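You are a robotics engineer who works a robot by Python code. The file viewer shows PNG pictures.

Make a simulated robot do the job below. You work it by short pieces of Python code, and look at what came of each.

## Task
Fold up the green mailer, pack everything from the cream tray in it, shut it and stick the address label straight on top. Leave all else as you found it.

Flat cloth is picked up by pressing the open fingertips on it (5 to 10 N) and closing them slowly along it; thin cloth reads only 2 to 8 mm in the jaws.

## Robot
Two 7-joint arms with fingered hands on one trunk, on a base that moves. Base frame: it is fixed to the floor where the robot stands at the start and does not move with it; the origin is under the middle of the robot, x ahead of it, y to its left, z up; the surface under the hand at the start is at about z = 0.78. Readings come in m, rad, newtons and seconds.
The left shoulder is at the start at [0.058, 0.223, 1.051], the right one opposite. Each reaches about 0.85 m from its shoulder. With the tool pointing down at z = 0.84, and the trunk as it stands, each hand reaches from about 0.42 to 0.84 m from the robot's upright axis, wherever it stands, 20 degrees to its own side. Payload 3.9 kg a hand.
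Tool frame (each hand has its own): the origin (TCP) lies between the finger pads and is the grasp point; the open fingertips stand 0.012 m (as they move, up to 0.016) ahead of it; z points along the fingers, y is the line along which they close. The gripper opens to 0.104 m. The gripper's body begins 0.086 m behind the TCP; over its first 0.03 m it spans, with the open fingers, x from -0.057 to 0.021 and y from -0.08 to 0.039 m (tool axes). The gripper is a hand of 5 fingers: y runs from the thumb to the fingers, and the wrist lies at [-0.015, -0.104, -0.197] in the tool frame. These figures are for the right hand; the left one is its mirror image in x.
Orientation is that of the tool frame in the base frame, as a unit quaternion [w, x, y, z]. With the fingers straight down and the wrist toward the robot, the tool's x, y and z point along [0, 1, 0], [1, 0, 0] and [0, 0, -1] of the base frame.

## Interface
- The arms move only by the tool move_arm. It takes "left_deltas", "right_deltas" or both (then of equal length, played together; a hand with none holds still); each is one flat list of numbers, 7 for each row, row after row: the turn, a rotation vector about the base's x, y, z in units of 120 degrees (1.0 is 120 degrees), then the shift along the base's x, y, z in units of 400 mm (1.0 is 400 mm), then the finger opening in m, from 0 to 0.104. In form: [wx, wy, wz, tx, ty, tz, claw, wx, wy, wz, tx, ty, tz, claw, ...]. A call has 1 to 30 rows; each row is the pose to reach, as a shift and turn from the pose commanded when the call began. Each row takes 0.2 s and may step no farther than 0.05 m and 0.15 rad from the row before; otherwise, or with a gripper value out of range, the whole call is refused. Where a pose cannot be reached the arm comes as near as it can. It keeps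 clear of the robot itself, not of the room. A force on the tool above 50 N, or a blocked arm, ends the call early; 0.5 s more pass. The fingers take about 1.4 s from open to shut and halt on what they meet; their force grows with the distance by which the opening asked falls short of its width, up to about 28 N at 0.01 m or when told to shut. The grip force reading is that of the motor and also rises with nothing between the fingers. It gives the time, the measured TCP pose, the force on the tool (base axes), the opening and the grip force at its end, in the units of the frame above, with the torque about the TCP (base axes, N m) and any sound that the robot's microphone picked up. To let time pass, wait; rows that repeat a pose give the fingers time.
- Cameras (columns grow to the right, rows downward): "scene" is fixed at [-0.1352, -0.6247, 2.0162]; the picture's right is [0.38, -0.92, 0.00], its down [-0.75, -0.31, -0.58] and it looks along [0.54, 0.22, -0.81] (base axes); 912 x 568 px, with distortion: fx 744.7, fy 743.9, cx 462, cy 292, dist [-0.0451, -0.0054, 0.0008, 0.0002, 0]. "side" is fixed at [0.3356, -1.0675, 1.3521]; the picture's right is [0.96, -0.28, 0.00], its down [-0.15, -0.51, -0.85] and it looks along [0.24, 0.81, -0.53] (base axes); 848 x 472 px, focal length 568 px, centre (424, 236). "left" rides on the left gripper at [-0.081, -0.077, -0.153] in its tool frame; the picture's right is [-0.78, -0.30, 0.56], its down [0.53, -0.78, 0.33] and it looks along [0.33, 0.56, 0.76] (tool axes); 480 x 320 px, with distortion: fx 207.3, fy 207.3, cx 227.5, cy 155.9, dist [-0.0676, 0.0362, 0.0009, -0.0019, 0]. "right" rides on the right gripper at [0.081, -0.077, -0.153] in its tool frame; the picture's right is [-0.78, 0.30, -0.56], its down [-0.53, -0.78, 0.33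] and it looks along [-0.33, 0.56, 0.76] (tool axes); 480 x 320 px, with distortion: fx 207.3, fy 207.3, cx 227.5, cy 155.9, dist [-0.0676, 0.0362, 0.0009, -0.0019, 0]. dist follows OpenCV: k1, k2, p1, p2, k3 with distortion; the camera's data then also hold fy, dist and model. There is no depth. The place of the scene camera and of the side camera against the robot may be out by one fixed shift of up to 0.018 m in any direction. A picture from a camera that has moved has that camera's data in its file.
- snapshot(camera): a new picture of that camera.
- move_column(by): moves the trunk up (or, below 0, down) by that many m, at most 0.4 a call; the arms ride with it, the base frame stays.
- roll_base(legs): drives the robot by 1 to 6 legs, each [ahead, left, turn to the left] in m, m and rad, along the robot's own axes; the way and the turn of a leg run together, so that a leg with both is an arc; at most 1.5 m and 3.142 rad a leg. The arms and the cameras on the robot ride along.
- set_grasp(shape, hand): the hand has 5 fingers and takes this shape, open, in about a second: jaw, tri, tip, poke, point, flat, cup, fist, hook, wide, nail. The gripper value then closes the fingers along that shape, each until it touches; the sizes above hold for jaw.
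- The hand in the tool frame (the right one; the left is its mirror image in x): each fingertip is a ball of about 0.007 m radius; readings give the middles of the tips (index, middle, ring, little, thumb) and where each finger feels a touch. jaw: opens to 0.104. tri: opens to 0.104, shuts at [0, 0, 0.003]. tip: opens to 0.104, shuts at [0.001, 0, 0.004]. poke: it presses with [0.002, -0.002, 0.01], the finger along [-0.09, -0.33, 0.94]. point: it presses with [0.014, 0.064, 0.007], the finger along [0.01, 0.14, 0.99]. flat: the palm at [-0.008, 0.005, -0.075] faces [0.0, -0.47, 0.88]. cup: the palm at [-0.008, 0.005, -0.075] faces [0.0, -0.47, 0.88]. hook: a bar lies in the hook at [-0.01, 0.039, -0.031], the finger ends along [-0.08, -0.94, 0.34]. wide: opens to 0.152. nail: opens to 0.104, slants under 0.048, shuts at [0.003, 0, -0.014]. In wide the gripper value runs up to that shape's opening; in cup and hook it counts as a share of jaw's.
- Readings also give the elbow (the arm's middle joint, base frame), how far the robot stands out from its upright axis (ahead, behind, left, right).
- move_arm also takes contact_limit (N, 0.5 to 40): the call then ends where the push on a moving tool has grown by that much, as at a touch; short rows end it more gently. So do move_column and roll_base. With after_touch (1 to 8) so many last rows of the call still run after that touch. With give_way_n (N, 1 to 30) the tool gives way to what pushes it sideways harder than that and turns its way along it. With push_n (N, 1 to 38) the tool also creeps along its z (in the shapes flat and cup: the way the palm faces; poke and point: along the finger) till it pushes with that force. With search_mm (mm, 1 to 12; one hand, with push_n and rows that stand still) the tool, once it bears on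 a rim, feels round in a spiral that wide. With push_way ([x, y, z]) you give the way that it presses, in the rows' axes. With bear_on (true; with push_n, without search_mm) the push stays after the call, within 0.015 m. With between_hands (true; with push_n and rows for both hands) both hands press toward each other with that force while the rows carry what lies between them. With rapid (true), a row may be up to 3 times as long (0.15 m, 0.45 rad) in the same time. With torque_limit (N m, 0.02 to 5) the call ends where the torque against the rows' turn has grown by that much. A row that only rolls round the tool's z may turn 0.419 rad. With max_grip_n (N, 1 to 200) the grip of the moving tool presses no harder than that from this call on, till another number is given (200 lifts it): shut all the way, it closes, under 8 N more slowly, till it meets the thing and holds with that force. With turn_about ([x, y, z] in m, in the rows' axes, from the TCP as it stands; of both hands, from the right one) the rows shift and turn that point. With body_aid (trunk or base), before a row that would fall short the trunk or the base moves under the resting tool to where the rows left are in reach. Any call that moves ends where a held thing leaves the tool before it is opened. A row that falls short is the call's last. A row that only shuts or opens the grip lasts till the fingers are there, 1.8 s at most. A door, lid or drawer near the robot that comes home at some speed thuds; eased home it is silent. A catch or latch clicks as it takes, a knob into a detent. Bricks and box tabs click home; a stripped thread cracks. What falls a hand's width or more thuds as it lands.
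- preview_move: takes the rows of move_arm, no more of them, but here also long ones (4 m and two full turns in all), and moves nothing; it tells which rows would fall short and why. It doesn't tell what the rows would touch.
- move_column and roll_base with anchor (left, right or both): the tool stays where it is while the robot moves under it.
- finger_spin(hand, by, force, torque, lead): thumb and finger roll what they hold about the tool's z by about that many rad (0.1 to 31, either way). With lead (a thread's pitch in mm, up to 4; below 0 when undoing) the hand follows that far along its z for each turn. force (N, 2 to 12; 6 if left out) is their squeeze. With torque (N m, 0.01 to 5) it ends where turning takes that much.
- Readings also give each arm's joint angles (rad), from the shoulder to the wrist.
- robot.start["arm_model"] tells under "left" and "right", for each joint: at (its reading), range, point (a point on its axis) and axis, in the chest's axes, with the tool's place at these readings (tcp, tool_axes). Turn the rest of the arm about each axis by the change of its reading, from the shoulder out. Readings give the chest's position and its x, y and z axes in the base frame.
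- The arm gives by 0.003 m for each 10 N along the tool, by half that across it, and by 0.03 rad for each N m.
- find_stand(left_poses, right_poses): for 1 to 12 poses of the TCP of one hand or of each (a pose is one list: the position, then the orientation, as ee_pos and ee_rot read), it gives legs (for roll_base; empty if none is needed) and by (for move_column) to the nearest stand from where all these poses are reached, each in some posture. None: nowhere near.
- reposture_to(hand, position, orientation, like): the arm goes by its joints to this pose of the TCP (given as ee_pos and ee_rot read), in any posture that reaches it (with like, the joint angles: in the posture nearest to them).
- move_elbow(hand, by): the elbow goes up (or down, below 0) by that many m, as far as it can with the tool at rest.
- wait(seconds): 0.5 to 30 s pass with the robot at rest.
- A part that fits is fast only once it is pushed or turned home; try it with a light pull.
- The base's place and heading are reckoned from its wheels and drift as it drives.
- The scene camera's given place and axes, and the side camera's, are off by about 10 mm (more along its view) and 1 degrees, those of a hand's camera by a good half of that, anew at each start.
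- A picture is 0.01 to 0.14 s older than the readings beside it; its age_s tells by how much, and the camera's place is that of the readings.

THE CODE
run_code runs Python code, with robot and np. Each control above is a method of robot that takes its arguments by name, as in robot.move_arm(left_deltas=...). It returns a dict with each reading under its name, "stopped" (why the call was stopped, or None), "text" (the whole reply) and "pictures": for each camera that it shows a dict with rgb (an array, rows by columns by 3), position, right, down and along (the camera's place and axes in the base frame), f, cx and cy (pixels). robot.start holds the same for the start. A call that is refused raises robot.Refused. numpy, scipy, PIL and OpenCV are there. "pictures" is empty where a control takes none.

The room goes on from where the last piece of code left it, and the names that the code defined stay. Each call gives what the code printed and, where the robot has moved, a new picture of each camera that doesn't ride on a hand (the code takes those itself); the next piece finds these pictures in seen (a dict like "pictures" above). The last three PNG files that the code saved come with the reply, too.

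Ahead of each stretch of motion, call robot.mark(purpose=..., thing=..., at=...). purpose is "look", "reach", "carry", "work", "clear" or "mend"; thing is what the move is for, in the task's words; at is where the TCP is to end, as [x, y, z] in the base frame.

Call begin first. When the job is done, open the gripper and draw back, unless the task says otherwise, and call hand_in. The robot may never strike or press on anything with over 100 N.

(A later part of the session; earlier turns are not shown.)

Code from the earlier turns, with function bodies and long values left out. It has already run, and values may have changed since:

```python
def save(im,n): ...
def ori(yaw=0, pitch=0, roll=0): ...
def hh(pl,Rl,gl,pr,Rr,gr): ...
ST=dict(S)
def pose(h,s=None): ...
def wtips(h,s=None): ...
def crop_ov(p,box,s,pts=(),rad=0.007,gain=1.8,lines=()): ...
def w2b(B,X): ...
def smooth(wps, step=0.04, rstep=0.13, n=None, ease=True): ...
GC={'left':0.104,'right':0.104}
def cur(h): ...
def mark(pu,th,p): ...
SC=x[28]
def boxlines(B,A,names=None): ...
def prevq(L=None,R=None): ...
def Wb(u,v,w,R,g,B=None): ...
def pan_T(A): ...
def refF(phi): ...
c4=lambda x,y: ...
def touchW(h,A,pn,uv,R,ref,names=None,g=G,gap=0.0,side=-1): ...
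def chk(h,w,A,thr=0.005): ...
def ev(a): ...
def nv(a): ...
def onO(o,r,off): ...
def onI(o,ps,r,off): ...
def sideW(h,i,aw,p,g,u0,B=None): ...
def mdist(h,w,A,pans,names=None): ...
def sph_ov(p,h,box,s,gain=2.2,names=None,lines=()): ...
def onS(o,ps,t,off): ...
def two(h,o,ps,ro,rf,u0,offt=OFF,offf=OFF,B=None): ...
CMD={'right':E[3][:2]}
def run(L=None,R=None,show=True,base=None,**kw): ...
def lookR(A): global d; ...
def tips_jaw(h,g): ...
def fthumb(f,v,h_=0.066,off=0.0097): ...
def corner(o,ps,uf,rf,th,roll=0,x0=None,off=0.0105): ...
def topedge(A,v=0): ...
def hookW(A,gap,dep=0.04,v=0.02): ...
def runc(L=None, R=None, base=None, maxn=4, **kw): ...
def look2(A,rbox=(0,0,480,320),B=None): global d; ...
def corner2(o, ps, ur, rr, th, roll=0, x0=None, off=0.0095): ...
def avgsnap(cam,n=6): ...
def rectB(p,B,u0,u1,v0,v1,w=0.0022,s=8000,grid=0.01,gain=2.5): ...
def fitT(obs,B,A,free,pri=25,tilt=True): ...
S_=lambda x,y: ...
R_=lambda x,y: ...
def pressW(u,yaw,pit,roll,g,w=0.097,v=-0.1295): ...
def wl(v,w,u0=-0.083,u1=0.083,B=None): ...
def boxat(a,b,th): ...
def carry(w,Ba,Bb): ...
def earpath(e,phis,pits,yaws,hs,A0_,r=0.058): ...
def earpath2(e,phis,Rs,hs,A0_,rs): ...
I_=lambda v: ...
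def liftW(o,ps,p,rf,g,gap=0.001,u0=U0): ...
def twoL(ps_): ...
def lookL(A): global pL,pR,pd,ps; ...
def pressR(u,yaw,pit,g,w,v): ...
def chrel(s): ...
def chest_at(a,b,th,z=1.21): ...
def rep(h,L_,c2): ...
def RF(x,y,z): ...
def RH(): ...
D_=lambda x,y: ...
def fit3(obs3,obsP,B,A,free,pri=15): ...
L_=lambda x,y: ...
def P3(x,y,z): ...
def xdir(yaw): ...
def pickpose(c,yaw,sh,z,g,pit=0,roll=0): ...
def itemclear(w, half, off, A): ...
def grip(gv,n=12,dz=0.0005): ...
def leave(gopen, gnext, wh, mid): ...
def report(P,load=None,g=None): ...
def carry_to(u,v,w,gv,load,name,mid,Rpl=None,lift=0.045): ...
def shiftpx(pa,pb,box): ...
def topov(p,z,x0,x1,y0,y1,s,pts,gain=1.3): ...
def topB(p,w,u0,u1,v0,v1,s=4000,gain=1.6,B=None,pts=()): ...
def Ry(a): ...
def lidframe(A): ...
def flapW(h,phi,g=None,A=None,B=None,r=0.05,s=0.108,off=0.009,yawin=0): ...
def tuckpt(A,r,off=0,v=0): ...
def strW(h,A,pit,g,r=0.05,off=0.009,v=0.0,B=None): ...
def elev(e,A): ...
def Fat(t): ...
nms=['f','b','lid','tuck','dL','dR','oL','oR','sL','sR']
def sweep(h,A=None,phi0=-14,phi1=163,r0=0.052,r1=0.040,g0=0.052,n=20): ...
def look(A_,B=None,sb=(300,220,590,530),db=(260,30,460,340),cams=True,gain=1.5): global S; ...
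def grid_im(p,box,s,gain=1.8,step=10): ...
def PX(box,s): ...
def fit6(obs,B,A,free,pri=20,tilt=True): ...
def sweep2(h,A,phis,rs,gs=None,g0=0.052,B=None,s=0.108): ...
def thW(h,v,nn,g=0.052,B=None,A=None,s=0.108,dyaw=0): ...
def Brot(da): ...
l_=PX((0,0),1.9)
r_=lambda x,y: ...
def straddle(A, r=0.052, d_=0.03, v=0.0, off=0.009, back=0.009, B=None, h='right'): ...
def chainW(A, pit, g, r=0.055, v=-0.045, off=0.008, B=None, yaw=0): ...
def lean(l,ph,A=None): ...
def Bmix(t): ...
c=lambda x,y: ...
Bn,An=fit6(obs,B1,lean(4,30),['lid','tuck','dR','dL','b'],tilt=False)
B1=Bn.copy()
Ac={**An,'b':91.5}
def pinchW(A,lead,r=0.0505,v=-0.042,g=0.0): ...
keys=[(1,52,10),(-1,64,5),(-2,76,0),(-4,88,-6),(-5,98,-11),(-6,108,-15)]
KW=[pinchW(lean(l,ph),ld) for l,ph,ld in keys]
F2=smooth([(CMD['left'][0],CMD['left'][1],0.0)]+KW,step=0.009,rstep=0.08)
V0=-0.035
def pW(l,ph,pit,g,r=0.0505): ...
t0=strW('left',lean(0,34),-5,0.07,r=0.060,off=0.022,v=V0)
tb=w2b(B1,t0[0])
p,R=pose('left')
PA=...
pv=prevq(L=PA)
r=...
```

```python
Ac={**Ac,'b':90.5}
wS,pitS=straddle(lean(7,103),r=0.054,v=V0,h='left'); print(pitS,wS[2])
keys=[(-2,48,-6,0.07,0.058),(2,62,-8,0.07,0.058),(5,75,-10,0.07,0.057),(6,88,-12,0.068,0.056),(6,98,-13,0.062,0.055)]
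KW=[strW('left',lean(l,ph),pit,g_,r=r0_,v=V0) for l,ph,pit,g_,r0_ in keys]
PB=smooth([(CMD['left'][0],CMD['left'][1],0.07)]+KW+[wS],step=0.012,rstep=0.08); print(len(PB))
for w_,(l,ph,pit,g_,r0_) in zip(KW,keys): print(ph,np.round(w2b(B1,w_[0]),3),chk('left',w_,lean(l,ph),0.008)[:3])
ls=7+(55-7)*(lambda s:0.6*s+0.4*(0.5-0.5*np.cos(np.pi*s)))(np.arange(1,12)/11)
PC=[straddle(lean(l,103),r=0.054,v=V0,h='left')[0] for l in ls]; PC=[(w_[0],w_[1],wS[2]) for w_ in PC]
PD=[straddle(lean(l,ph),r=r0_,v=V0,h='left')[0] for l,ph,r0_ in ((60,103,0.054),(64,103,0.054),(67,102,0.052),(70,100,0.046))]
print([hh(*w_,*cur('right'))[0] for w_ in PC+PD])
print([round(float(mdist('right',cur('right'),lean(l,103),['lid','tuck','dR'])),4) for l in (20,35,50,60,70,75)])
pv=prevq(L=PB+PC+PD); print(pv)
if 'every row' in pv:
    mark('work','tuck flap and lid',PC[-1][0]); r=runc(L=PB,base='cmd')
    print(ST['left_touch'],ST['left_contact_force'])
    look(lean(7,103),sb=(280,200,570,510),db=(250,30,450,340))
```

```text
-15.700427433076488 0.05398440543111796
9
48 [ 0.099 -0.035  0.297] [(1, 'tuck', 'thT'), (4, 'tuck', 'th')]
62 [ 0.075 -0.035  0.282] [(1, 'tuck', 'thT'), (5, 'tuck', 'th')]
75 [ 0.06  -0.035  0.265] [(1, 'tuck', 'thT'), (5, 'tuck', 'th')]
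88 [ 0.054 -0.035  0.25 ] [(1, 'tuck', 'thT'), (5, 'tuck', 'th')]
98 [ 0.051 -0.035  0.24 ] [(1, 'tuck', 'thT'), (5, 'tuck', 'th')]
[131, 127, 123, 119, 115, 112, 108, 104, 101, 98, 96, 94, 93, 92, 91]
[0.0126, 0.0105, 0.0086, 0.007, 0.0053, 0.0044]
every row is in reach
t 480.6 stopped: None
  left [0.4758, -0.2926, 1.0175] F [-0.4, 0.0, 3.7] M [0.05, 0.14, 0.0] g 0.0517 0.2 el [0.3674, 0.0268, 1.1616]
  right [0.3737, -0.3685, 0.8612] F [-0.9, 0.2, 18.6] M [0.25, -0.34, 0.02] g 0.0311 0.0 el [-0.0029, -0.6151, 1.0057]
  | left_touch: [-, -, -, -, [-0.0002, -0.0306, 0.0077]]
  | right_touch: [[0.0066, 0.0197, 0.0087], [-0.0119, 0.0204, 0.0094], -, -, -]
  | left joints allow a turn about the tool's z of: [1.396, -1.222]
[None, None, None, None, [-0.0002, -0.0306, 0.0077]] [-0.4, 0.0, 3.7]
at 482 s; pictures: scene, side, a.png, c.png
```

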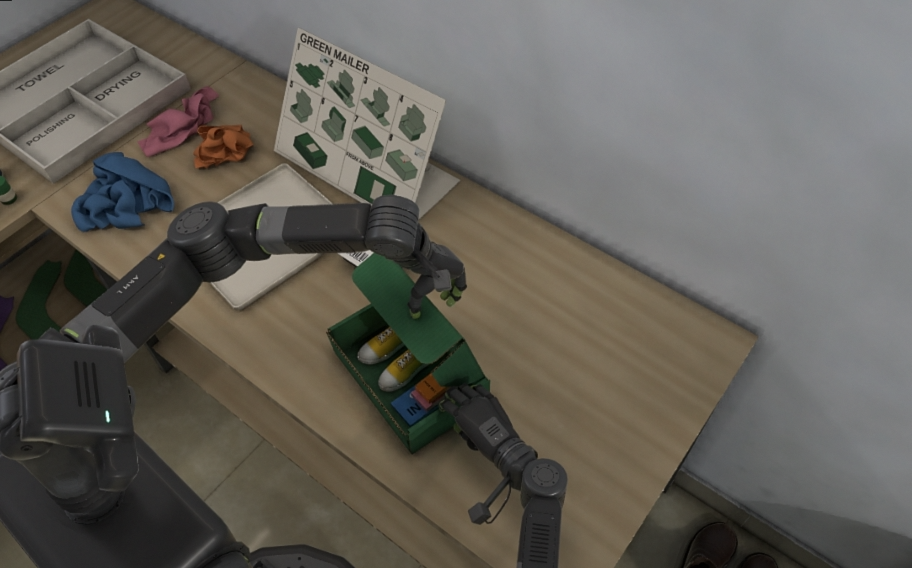

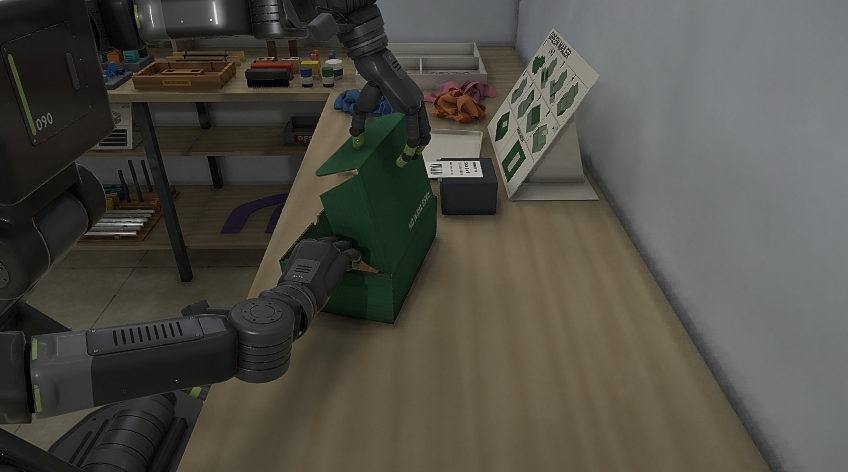

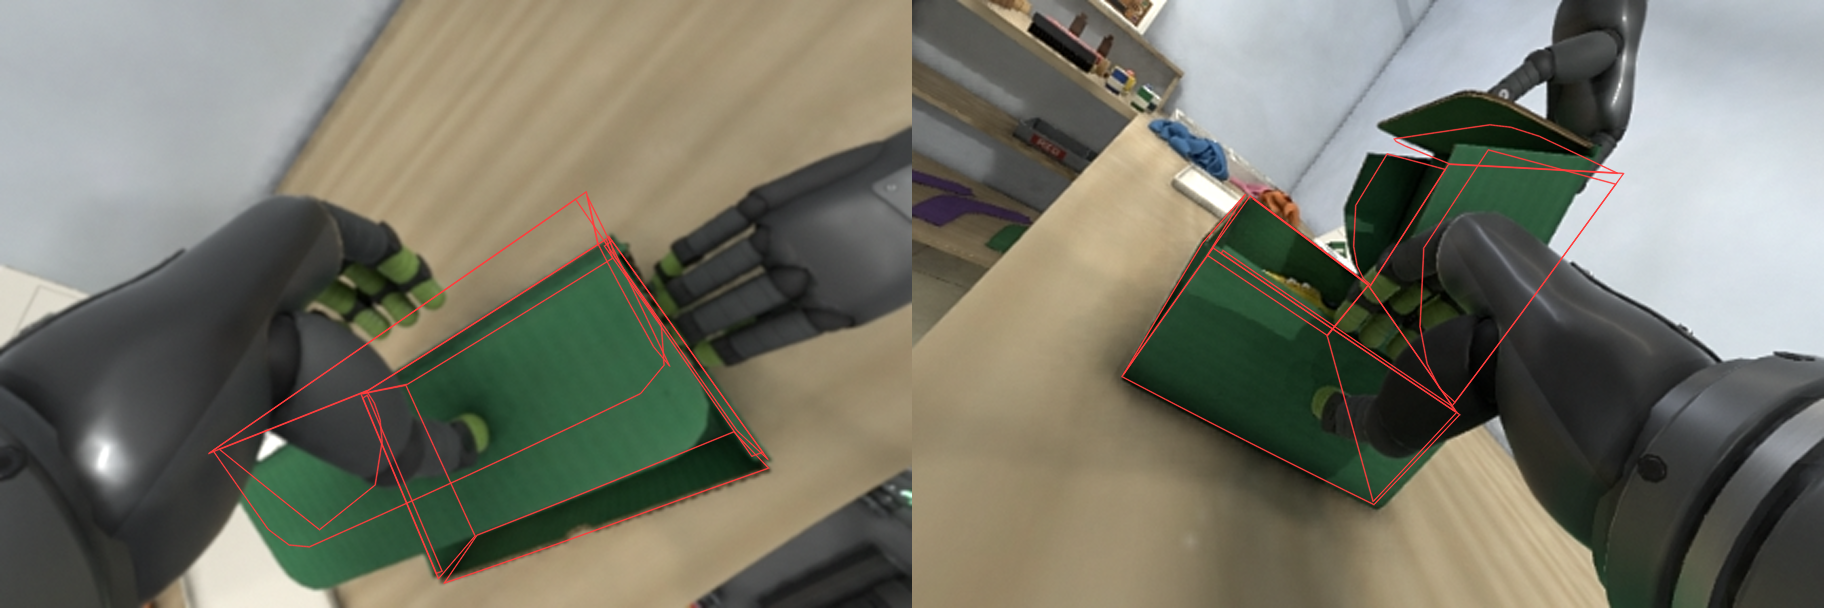

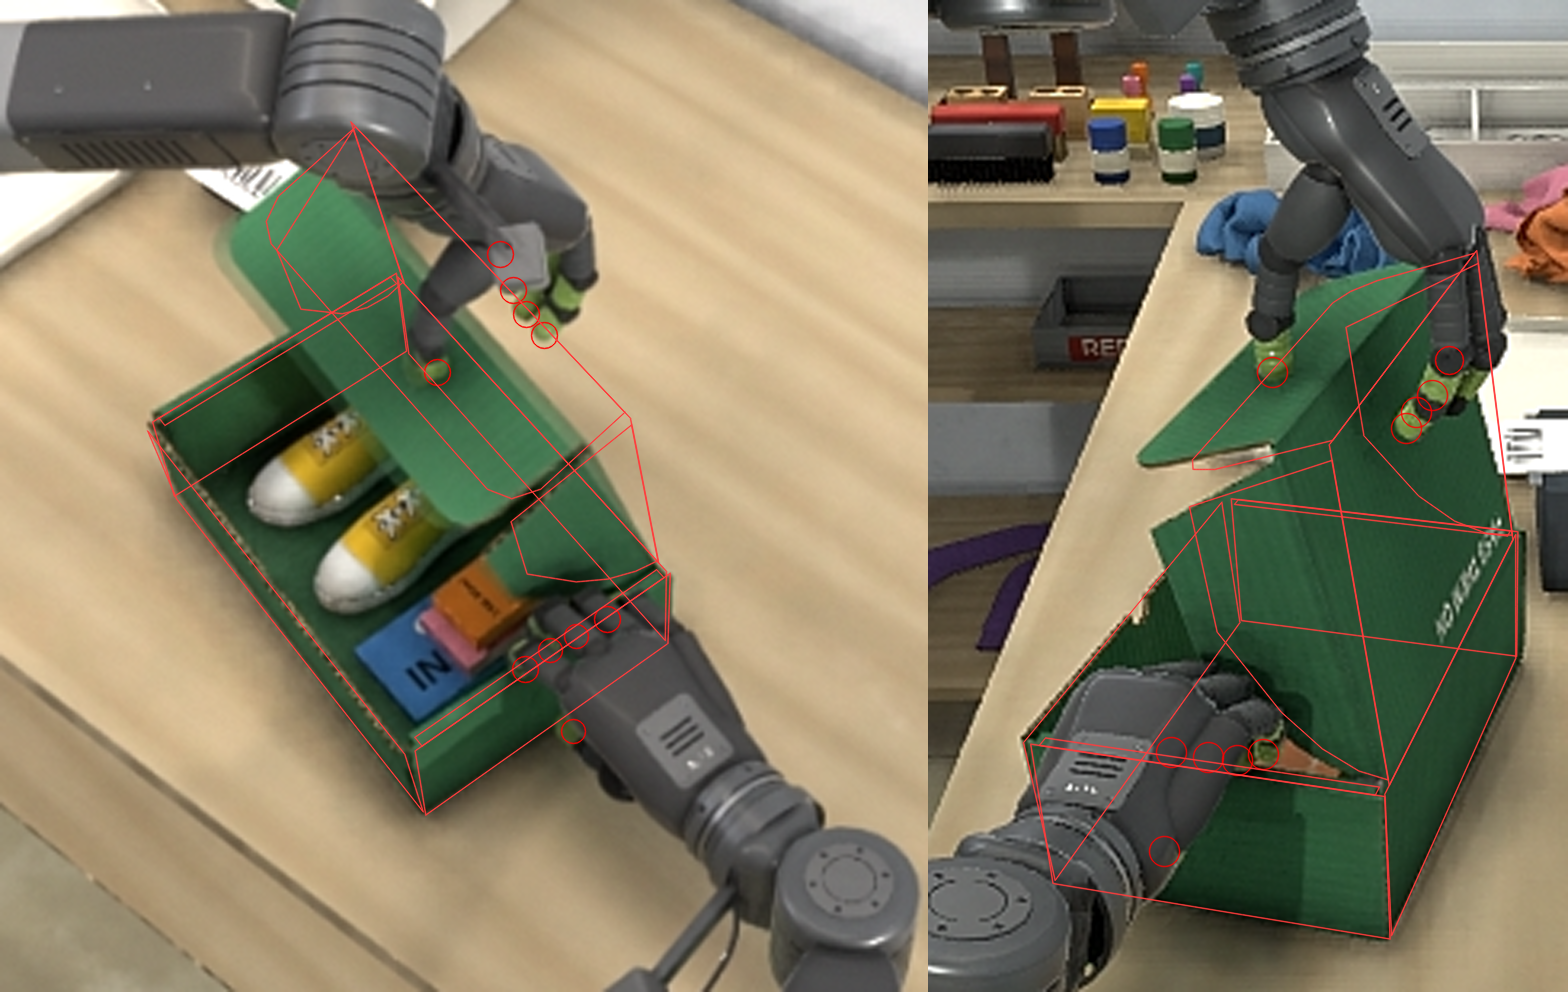

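```python
r=robot.snapshot(camera='side'); 
S={c_:avgsnap(c_,3) for c_ in ('scene','side','left','right')}
A_=lean(19,90); L_=boxlines(B1,A_,nms); tp=list(wtips('left'))
save(np.hstack([crop_ov(S['scene'],(310,230,520,470),4.2,tp,gain=1.9),crop_ov(S['side'],(270,90,450,330),4.2,tp,gain=2.0)]),'c.png')
save(np.hstack([crop_ov(S['left'],(0,0,480,320),1.9,lines=L_,gain=1.6),crop_ov(S['right'],(0,0,480,320),1.9,lines=L_,gain=1.8)]),'a.png')
```

```text
at 482 s; pictures: c.png, a.png
```

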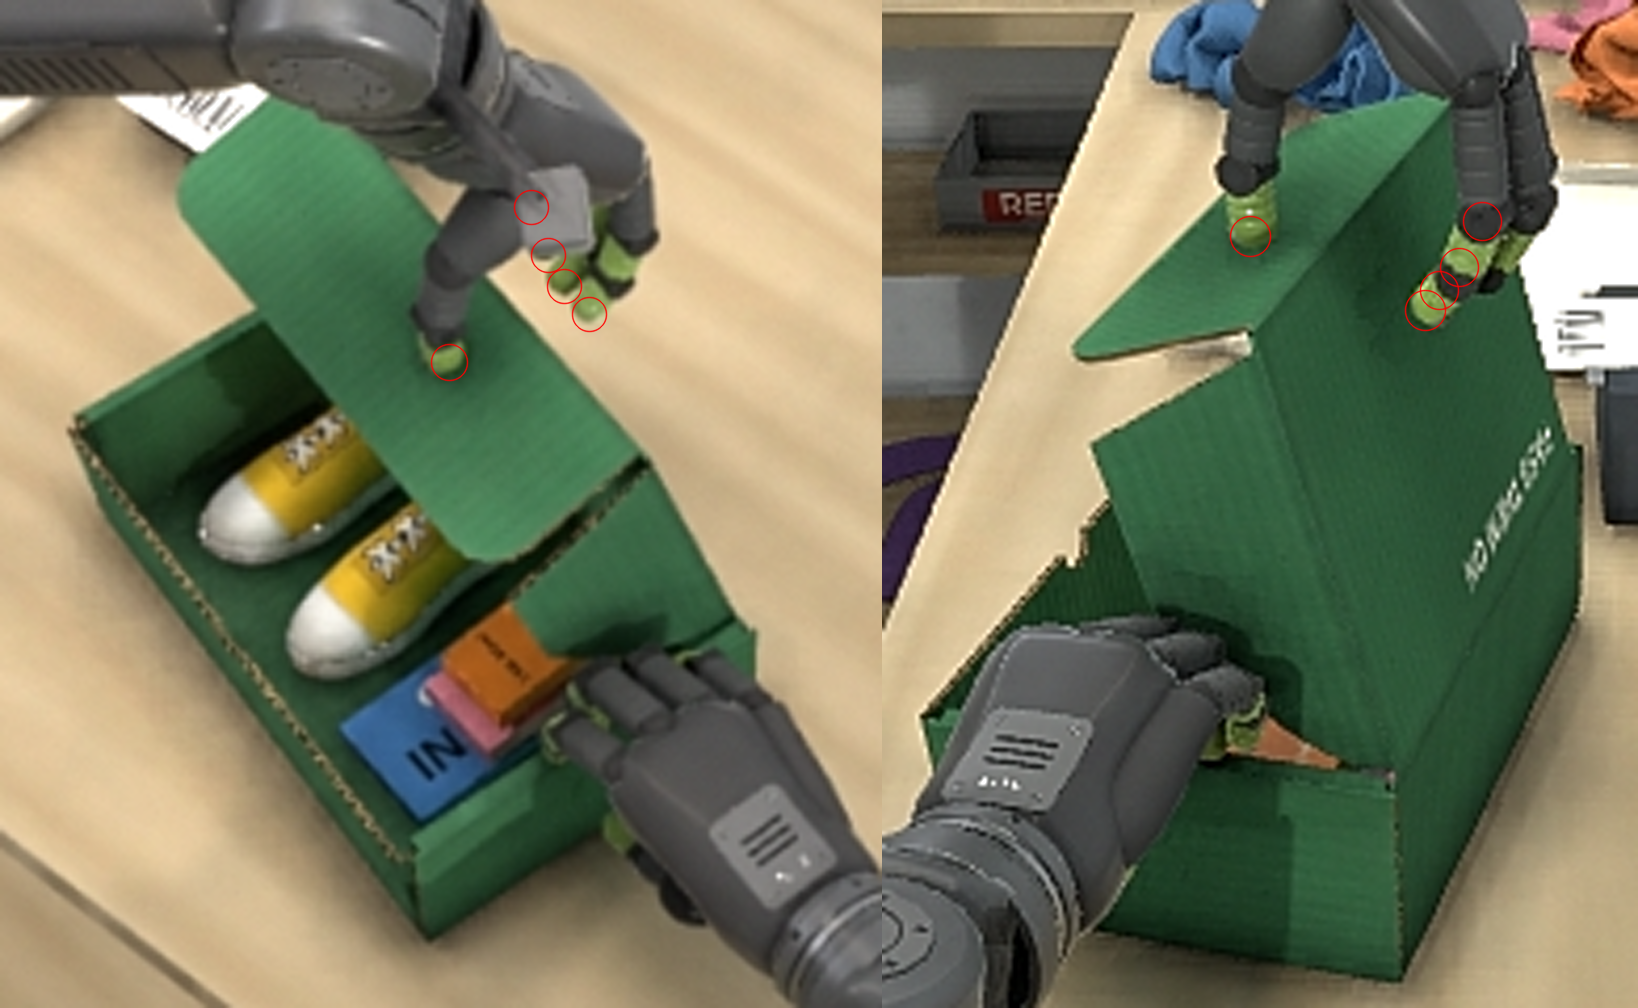

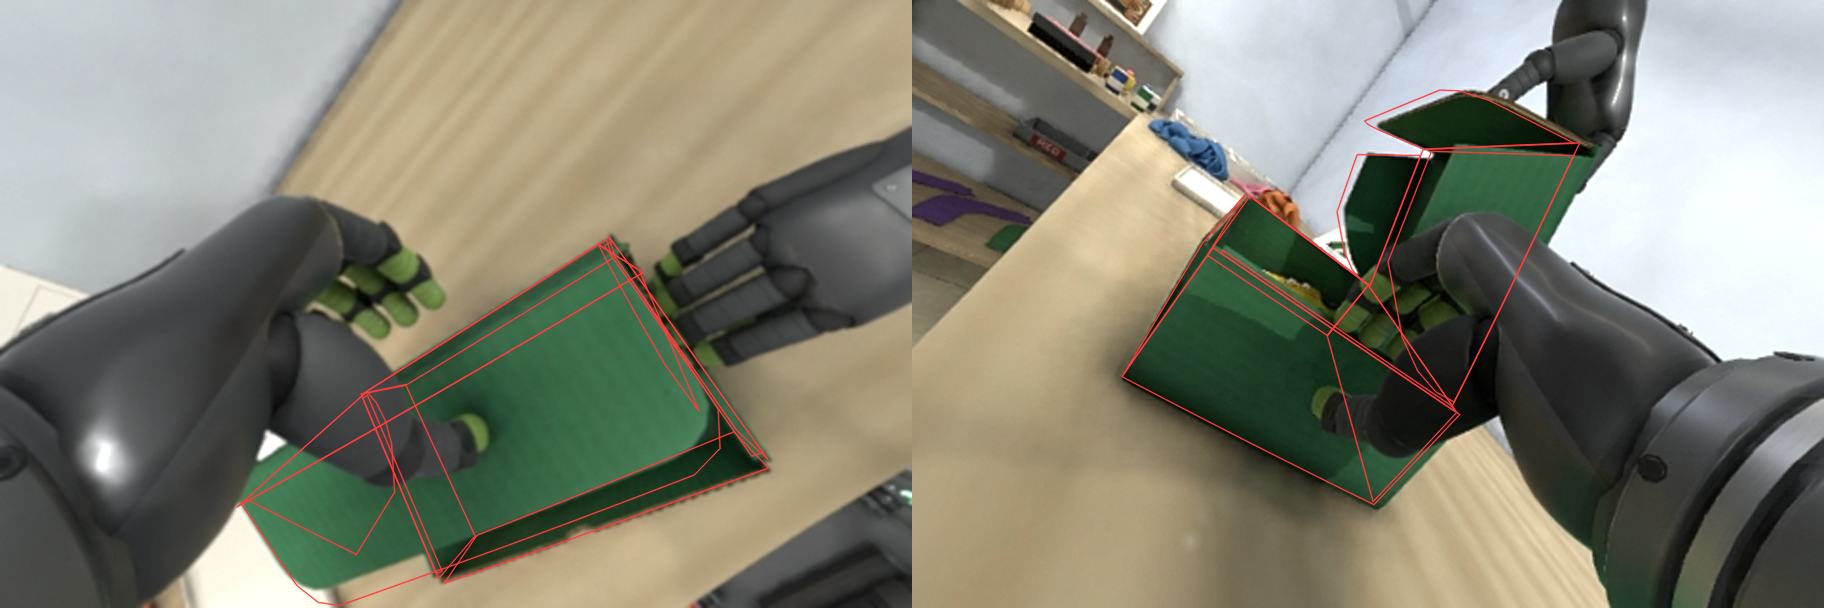

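```python
a2=PX((310,230),4.2); c2_=lambda x,y:PX((270,90),4.2)(x-882,y); sc,sd,lf,rt=S['scene'],S['side'],S['left'],S['right']
obs=[(sc,(-.170,.1305),a2(73,430)),(sc,(-.088,-.133,0),a2(429,941)),(sc,(-.170,-.1305),a2(402,860)),(sc,(.341,-.1234),a2(648,456)),(sc,(.308,-.198),a2(511,604)),(sc,(.4155,-.1075),a2(478,560)),(sc,(.4155,.1075),a2(180,185)),(sc,(.1711,-.1234),a2(737,618)),
 (sd,(.088,-.133,0),c2_(1402,982)),(sd,(.088,.133,0),c2_(1578,612)),(sd,(.341,-.1234),c2_(1252,332)),(sd,(.308,-.198),c2_(1091,443)),(sd,(.4155,-.1075),c2_(1074,352)),(sd,(.1711,-.1234),c2_(1397,772)),(sd,(.088,.132,.086),c2_(1581,447)),
 (rt,(.341,-.1234),r_(1596,150)),(rt,(.4155,.1075),r_(1378,126)),(rt,(.308,.198),r_(1367,155)),(rt,(.308,-.198),r_(1450,146)),(lf,(.4155,-.1075),l_(703,432)),(lf,(.4155,.1075),l_(305,587)),(lf,(-.170,-.1305),l_(768,464)),(lf,(-.170,.1305),l_(442,583))]
Bn,An=fit6(obs,B1,lean(17,92),['lid','tuck','dR','dL','b','f'],tilt=False)
def tuckrel(B,A):
    T=pan_T(A)['tuck']; o=(T@[.341,0,.001,1])[:3]*SC; X=w2b(B,wtips('left'))-o; H,d,n=lidframe(A)
    print('lean',round(A['b']+A['lid']-90,1),'thumb r,v,off',np.round([X[4]@T[:3,0],X[4,1],-X[4]@T[:3,2]],4),'fingers d,back',np.round(np.c_[-X[:3]@d,-X[:3]@n],4).tolist(),'tip',np.round(tuckpt(A,0.0764),4),'front top',np.round((pan_T(A)['f']@[-.170,0,.001,1])[:3]*SC,4))
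tuckrel(Bn,An)
```

```text
B [  0.4566  -0.2406 -30.4721   0.7819] T [0.194 0.493] -16.1 tilt [-0. -0.] dz 0.0 {'lid': 12.8, 'tuck': 92.4, 'dR': 95.2, 'dL': 101.7, 'b': 91.5, 'f': 87.0} res [0.4 1.2 0.  1.5 0.3 0.3 3.8 0.7 0.9 0.4 1.  0.2 0.3 1.5 0.8 0.1 0.2 0.4
 0.6 2.9 0.9 1.5 1.3]
lean 14.3 thumb r,v,off [ 0.0338 -0.0362  0.0046] fingers d,back [[0.0313, 0.0235], [0.0306, 0.0237], [0.029, 0.0272]] tip [-0.0302  0.      0.2252] front top [-0.091   0.      0.0827]
at 482 s; pictures: none, as the robot has not moved
```

```python
B1=Bn.copy(); Ac=dict(An)
def STR(l,ph,r=0.034,back=0.0055,A=None,d_=0.028): return straddle(lean(l,ph,A),r=r,d_=d_,v=-0.036,off=0.0048,back=back,h='left')
K=[STR(17,95,back=0.016),STR(22,99,back=0.009),STR(29,101),STR(38,102),STR(47,103),STR(55,103)]
print([(round(p_,1),round(w_[2],4)) for w_,p_ in K]); gS=K[-1][0][2]
KW=[w_ for w_,p_ in K]; KW=KW[:2]+[(w_[0],w_[1],gS) for w_ in KW[2:]]
PC=smooth([(CMD['left'][0],CMD['left'][1],GC['left'])]+KW,step=0.013,rstep=0.07); print(len(PC))
pv=prevq(L=PC+[STR(l,103)[0] for l in (62,68,74)]); print(pv)
if 'every row' in pv:
    mark('work','mailer lid',PC[-1][0]); r=runc(L=PC,base='cmd')
    print(ST['left_touch'],ST['left_contact_force'])
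def look2(A_,sb=(310,270,520,480),db=(250,120,450,330),s=4.2):
    global S
    S={c_:avgsnap(c_,3) for c_ in ('scene','side','left','right')}
    L_=boxlines(B1,A_,nms) if A_ is not None else []; tp=list(wtips('left'))
    save(np.hstack([crop_ov(S['scene'],sb,s,tp,gain=1.9),crop_ov(S['side'],db,s,tp,gain=2.0)]),'c.png')
    save(np.hstack([crop_ov(S['left'],(0,0,480,320),1.9,lines=L_,gain=1.6),crop_ov(S['right'],(0,0,480,320),1.9,lines=L_,gain=1.8)]),'a.png')
look2(lean(55,103))
```

```text
[(np.float64(-13.7), np.float64(0.0435)), (np.float64(-10.3), np.float64(0.0363)), (np.float64(-4.4), np.float64(0.0327)), (np.float64(5.2), np.float64(0.0323)), (np.float64(14.8), np.float64(0.0319)), (np.float64(22.8), np.float64(0.0319))]
11
every row is in reach
t 484.7 stopped: None
  left [0.3918, -0.2455, 0.9468] F [-2.4, 1.7, 4.5] M [0.04, 0.12, -0.01] g 0.0416 4.1 el [0.3661, 0.1365, 1.0827]
  right [0.3737, -0.3684, 0.8615] F [0.6, -0.6, 17.9] M [0.24, -0.36, 0.0] g 0.0307 0.1 el [-0.0035, -0.6146, 1.0053]
  | left_touch: [-, -, -, -, [0.0003, -0.0221, 0.0067]]
  | right_touch: [[0.0073, 0.019, 0.0094], [-0.0117, 0.0193, 0.0093], -, -, -]
  | left joints allow a turn about the tool's z of: [1.222, -1.396]
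[None, None, None, None, [0.0003, -0.0221, 0.0067]] [-2.4, 1.7, 4.5]
at 493 s; pictures: scene, side, c.png, a.png
```

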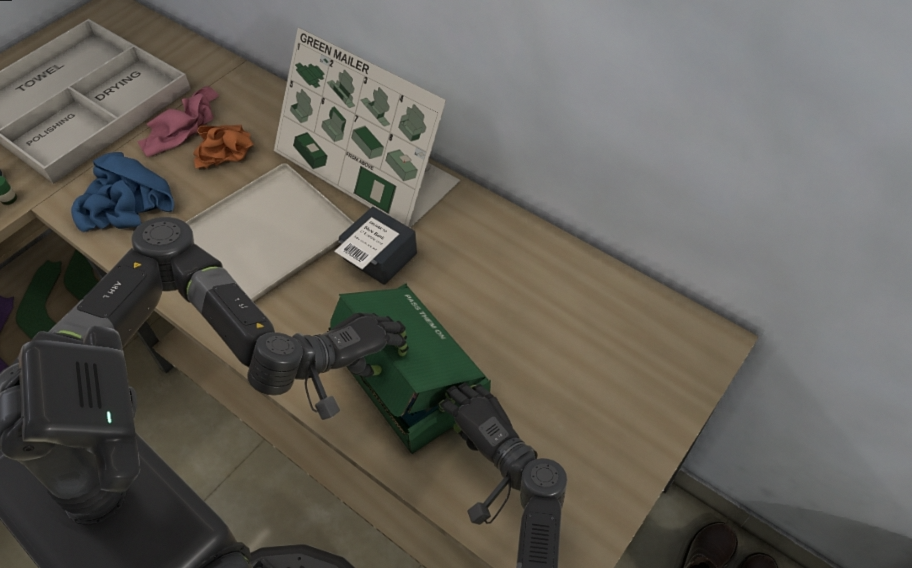

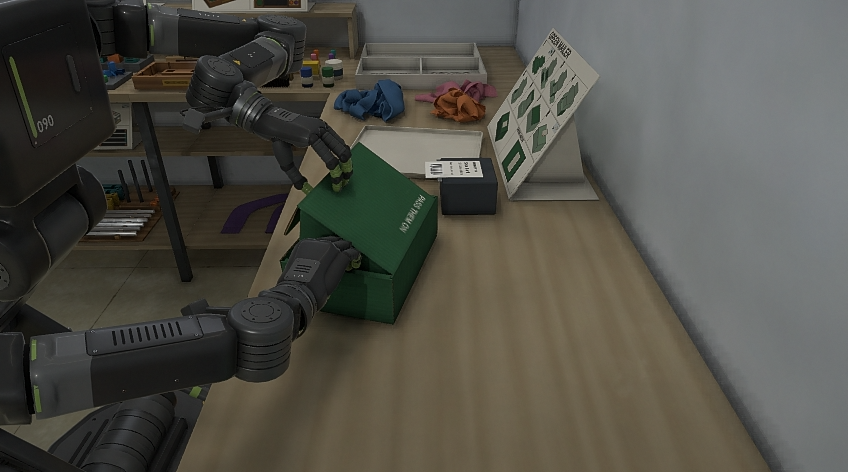

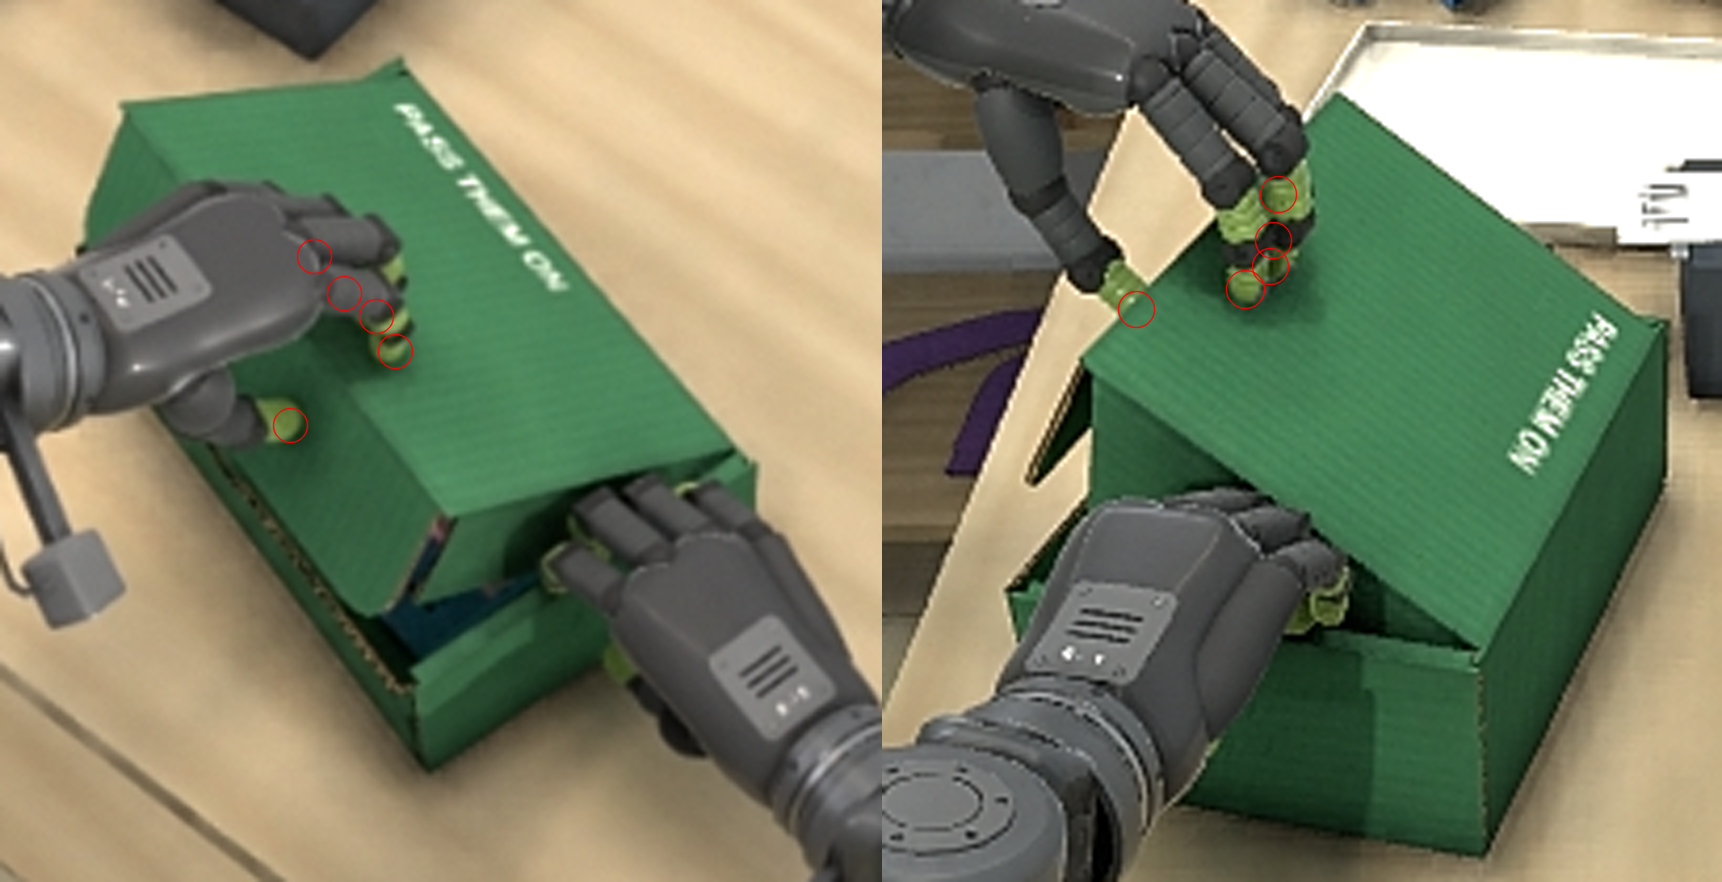

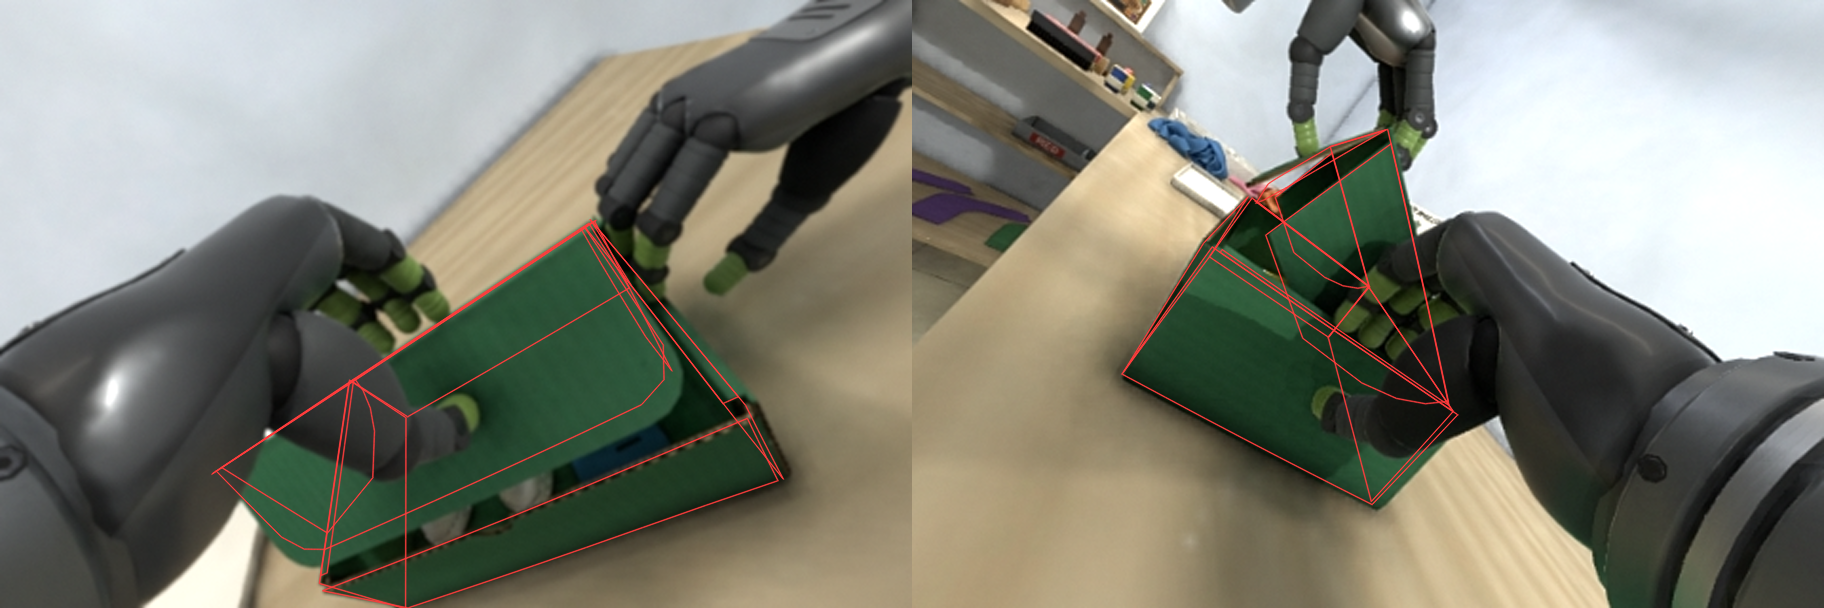

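```python
a2=PX((310,270),4.2); c2_=lambda x,y:PX((250,120),4.2)(x-882,y); sc,sd,lf,rt=S['scene'],S['side'],S['left'],S['right']
obs=[(sc,(-.088,-.133,0),a2(429,772)),(sc,(-.170,-.1305),a2(402,690)),(sc,(.341,-.1234),a2(456,516)),(sc,(.341,.1234),a2(122,102)),(sc,(.4155,-.1075),a2(367,617)),(sc,(.1711,-.1234),a2(736,449)),(sc,(.088,.132,.086),a2(400,60)),
 (sd,(.088,-.133,0),c2_(1485,855)),(sd,(.088,.133,0),c2_(1665,487)),(sd,(.341,-.1234),c2_(1083,357)),(sd,(.341,.1234),c2_(1338,92)),(sd,(.4155,-.1075),c2_(1030,483)),(sd,(.1711,-.1234),c2_(1479,648)),(sd,(.088,.132,.086),c2_(1667,321)),(sd,(-.170,-.1305),c2_(1008,592)),
 (rt,(.341,-.1234),r_(1388,130)),(rt,(.4155,.1075),r_(1246,186)),(lf,(.4155,-.1075),l_(676,407)),(lf,(.4155,.1075),l_(303,565)),(lf,(-.170,-.1305),l_(757,407)),(lf,(-.170,.1305),l_(324,592)),(lf,(.341,-.1234),l_(596,222))]
Bn,An=fit6(obs,B1,lean(55,96),['lid','tuck','b','f'],tilt=False)
tuckrel(Bn,An); print(ST['left_fingertips'])
S2=avgsnap('left',1); save(np.hstack([crop_ov(lf,(100,80,440,320),2.6,lines=boxlines(Bn,An,nms),gain=1.6),crop_ov(S2,(100,80,440,320),2.6,lines=boxlines(Bn,An,nms),gain=1.6)]),'a.png')
```

```text
B [  0.4566  -0.241  -30.4774   0.7819] T [0.194 0.493] -16.1 tilt [-0.  0.] dz 0.0 {'lid': 54.0, 'tuck': 94.8, 'b': 91.3, 'f': 86.8} res [1.5 0.7 0.5 0.7 0.8 0.2 0.7 1.4 0.4 0.9 0.4 0.6 1.3 0.8 0.4 0.3 6.  2.6
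 0.4 3.7 0.6 0.3]
lean 55.3 thumb r,v,off [ 0.0341 -0.0365  0.006 ] fingers d,back [[0.0265, 0.0078], [0.0279, 0.0104], [0.0224, 0.0098]] tip [-0.0917  0.      0.1137] front top [-0.0914  0.      0.0827]
[[-0.0063, 0.0266, 0.0044], [0.011, 0.0295, 0.0041], [0.0269, 0.026, -0.0002], [0.0423, 0.0276, -0.012], [0.0002, -0.025, 0.0021]]
at 496 s; pictures: a.png
```

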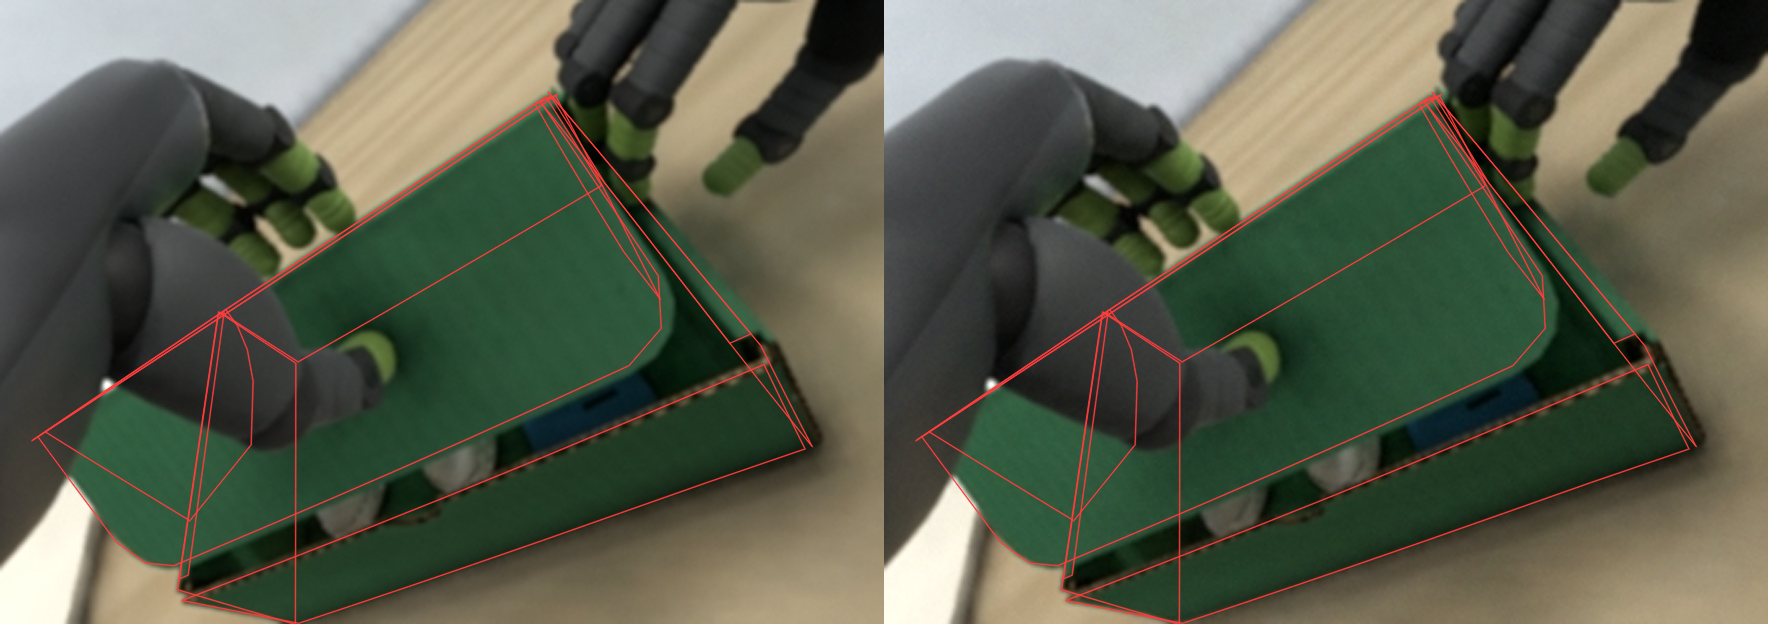

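```python
B1=Bn.copy(); Ac=dict(An); gS=GC['left']
def SW_(l,ph): return strW('left',lean(l,ph),l-32.2,gS,r=0.034,off=0.0048,v=-0.036)
print(np.round(SW_(55,103)[0]-CMD['left'][0],4))
PD=[SW_(l,ph) for l,ph in ((55.5,108),(57,112.5),(60,113),(63,113),(66,113),(69,112),(72,110))]
pv=prevq(L=PD); print(pv)
if 'every row' in pv:
    mark('work','tuck flap',PD[-1][0]); r=runc(L=PD,base='cmd',contact_limit=6)
    print(ST['left_touch'],ST['left_fingertips'])
    look2(lean(72,102))
```

```text
[ 0.0003 -0.0005  0.    ]
every row is in reach
t 496.2 stopped: stopped in row 1 (left hand): the held thing left the tool; the commanded pose is now the measured one
  left [0.3902, -0.2446, 0.9456] F [-2.7, 2.0, 3.4] M [0.06, 0.07, -0.01] g 0.0416 5.0 el [0.3661, 0.1365, 1.0827]
  right [0.3738, -0.3686, 0.861] F [1.4, -0.1, 16.7] M [0.23, -0.31, 0.01] g 0.0313 0.1 el [-0.0035, -0.6146, 1.0053]
  | left_touch: [-, -, -, -, [0.001, -0.0237, 0.0076]]
  | right_touch: [[0.0055, 0.0195, 0.0092], [-0.0132, 0.02, 0.0101], -, -, -]
  | left joints allow a turn about the tool's z of: [1.222, -1.396]
  | stopped in row 1 (left hand): the held thing left the tool; the commanded pose is now the measured one
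t 499.3 stopped: stopped in row 7 (left hand): the force on the tool changed by as much as was asked; the commanded pose now lies on the row's line, as far along as the tool got
  left [0.385, -0.2398, 0.9068] F [-1.9, 2.2, 4.3] M [0.09, 0.07, -0.04] g 0.0378 4.6 el [0.347, 0.1523, 1.0305]
  right [0.3748, -0.37, 0.8598] F [-0.1, -3.3, 16.5] M [0.42, -0.54, -0.03] g 0.0309 0.0 el [-0.0056, -0.6191, 1.001]
  | left_touch: [[-0.0055, 0.0207, 0.0061], -, [0.0275, 0.0185, 0.0029], -, [0.0004, -0.0203, 0.0071]]
  | right_touch: [[0.0068, 0.0215, 0.0095], [-0.0117, 0.021, 0.0118], -, -, -]
  | left joints allow a turn about the tool's z of: [3.491, -1.396]
  | stopped in row 7 (left hand): the force on the tool changed by as much as was asked; the commanded pose now lies on the row's line, as far along as the tool got
[[-0.0055, 0.0207, 0.0061], None, [0.0275, 0.0185, 0.0029], None, [0.0004, -0.0203, 0.0071]] [[-0.0063, 0.0266, 0.0044], [0.0116, 0.027, 0.0038], [0.0266, 0.0246, -0.0005], [0.042, 0.0247, -0.0125], [0.0012, -0.0243, 0.0025]]
at 499 s; pictures: scene, side, c.png, a.png
```

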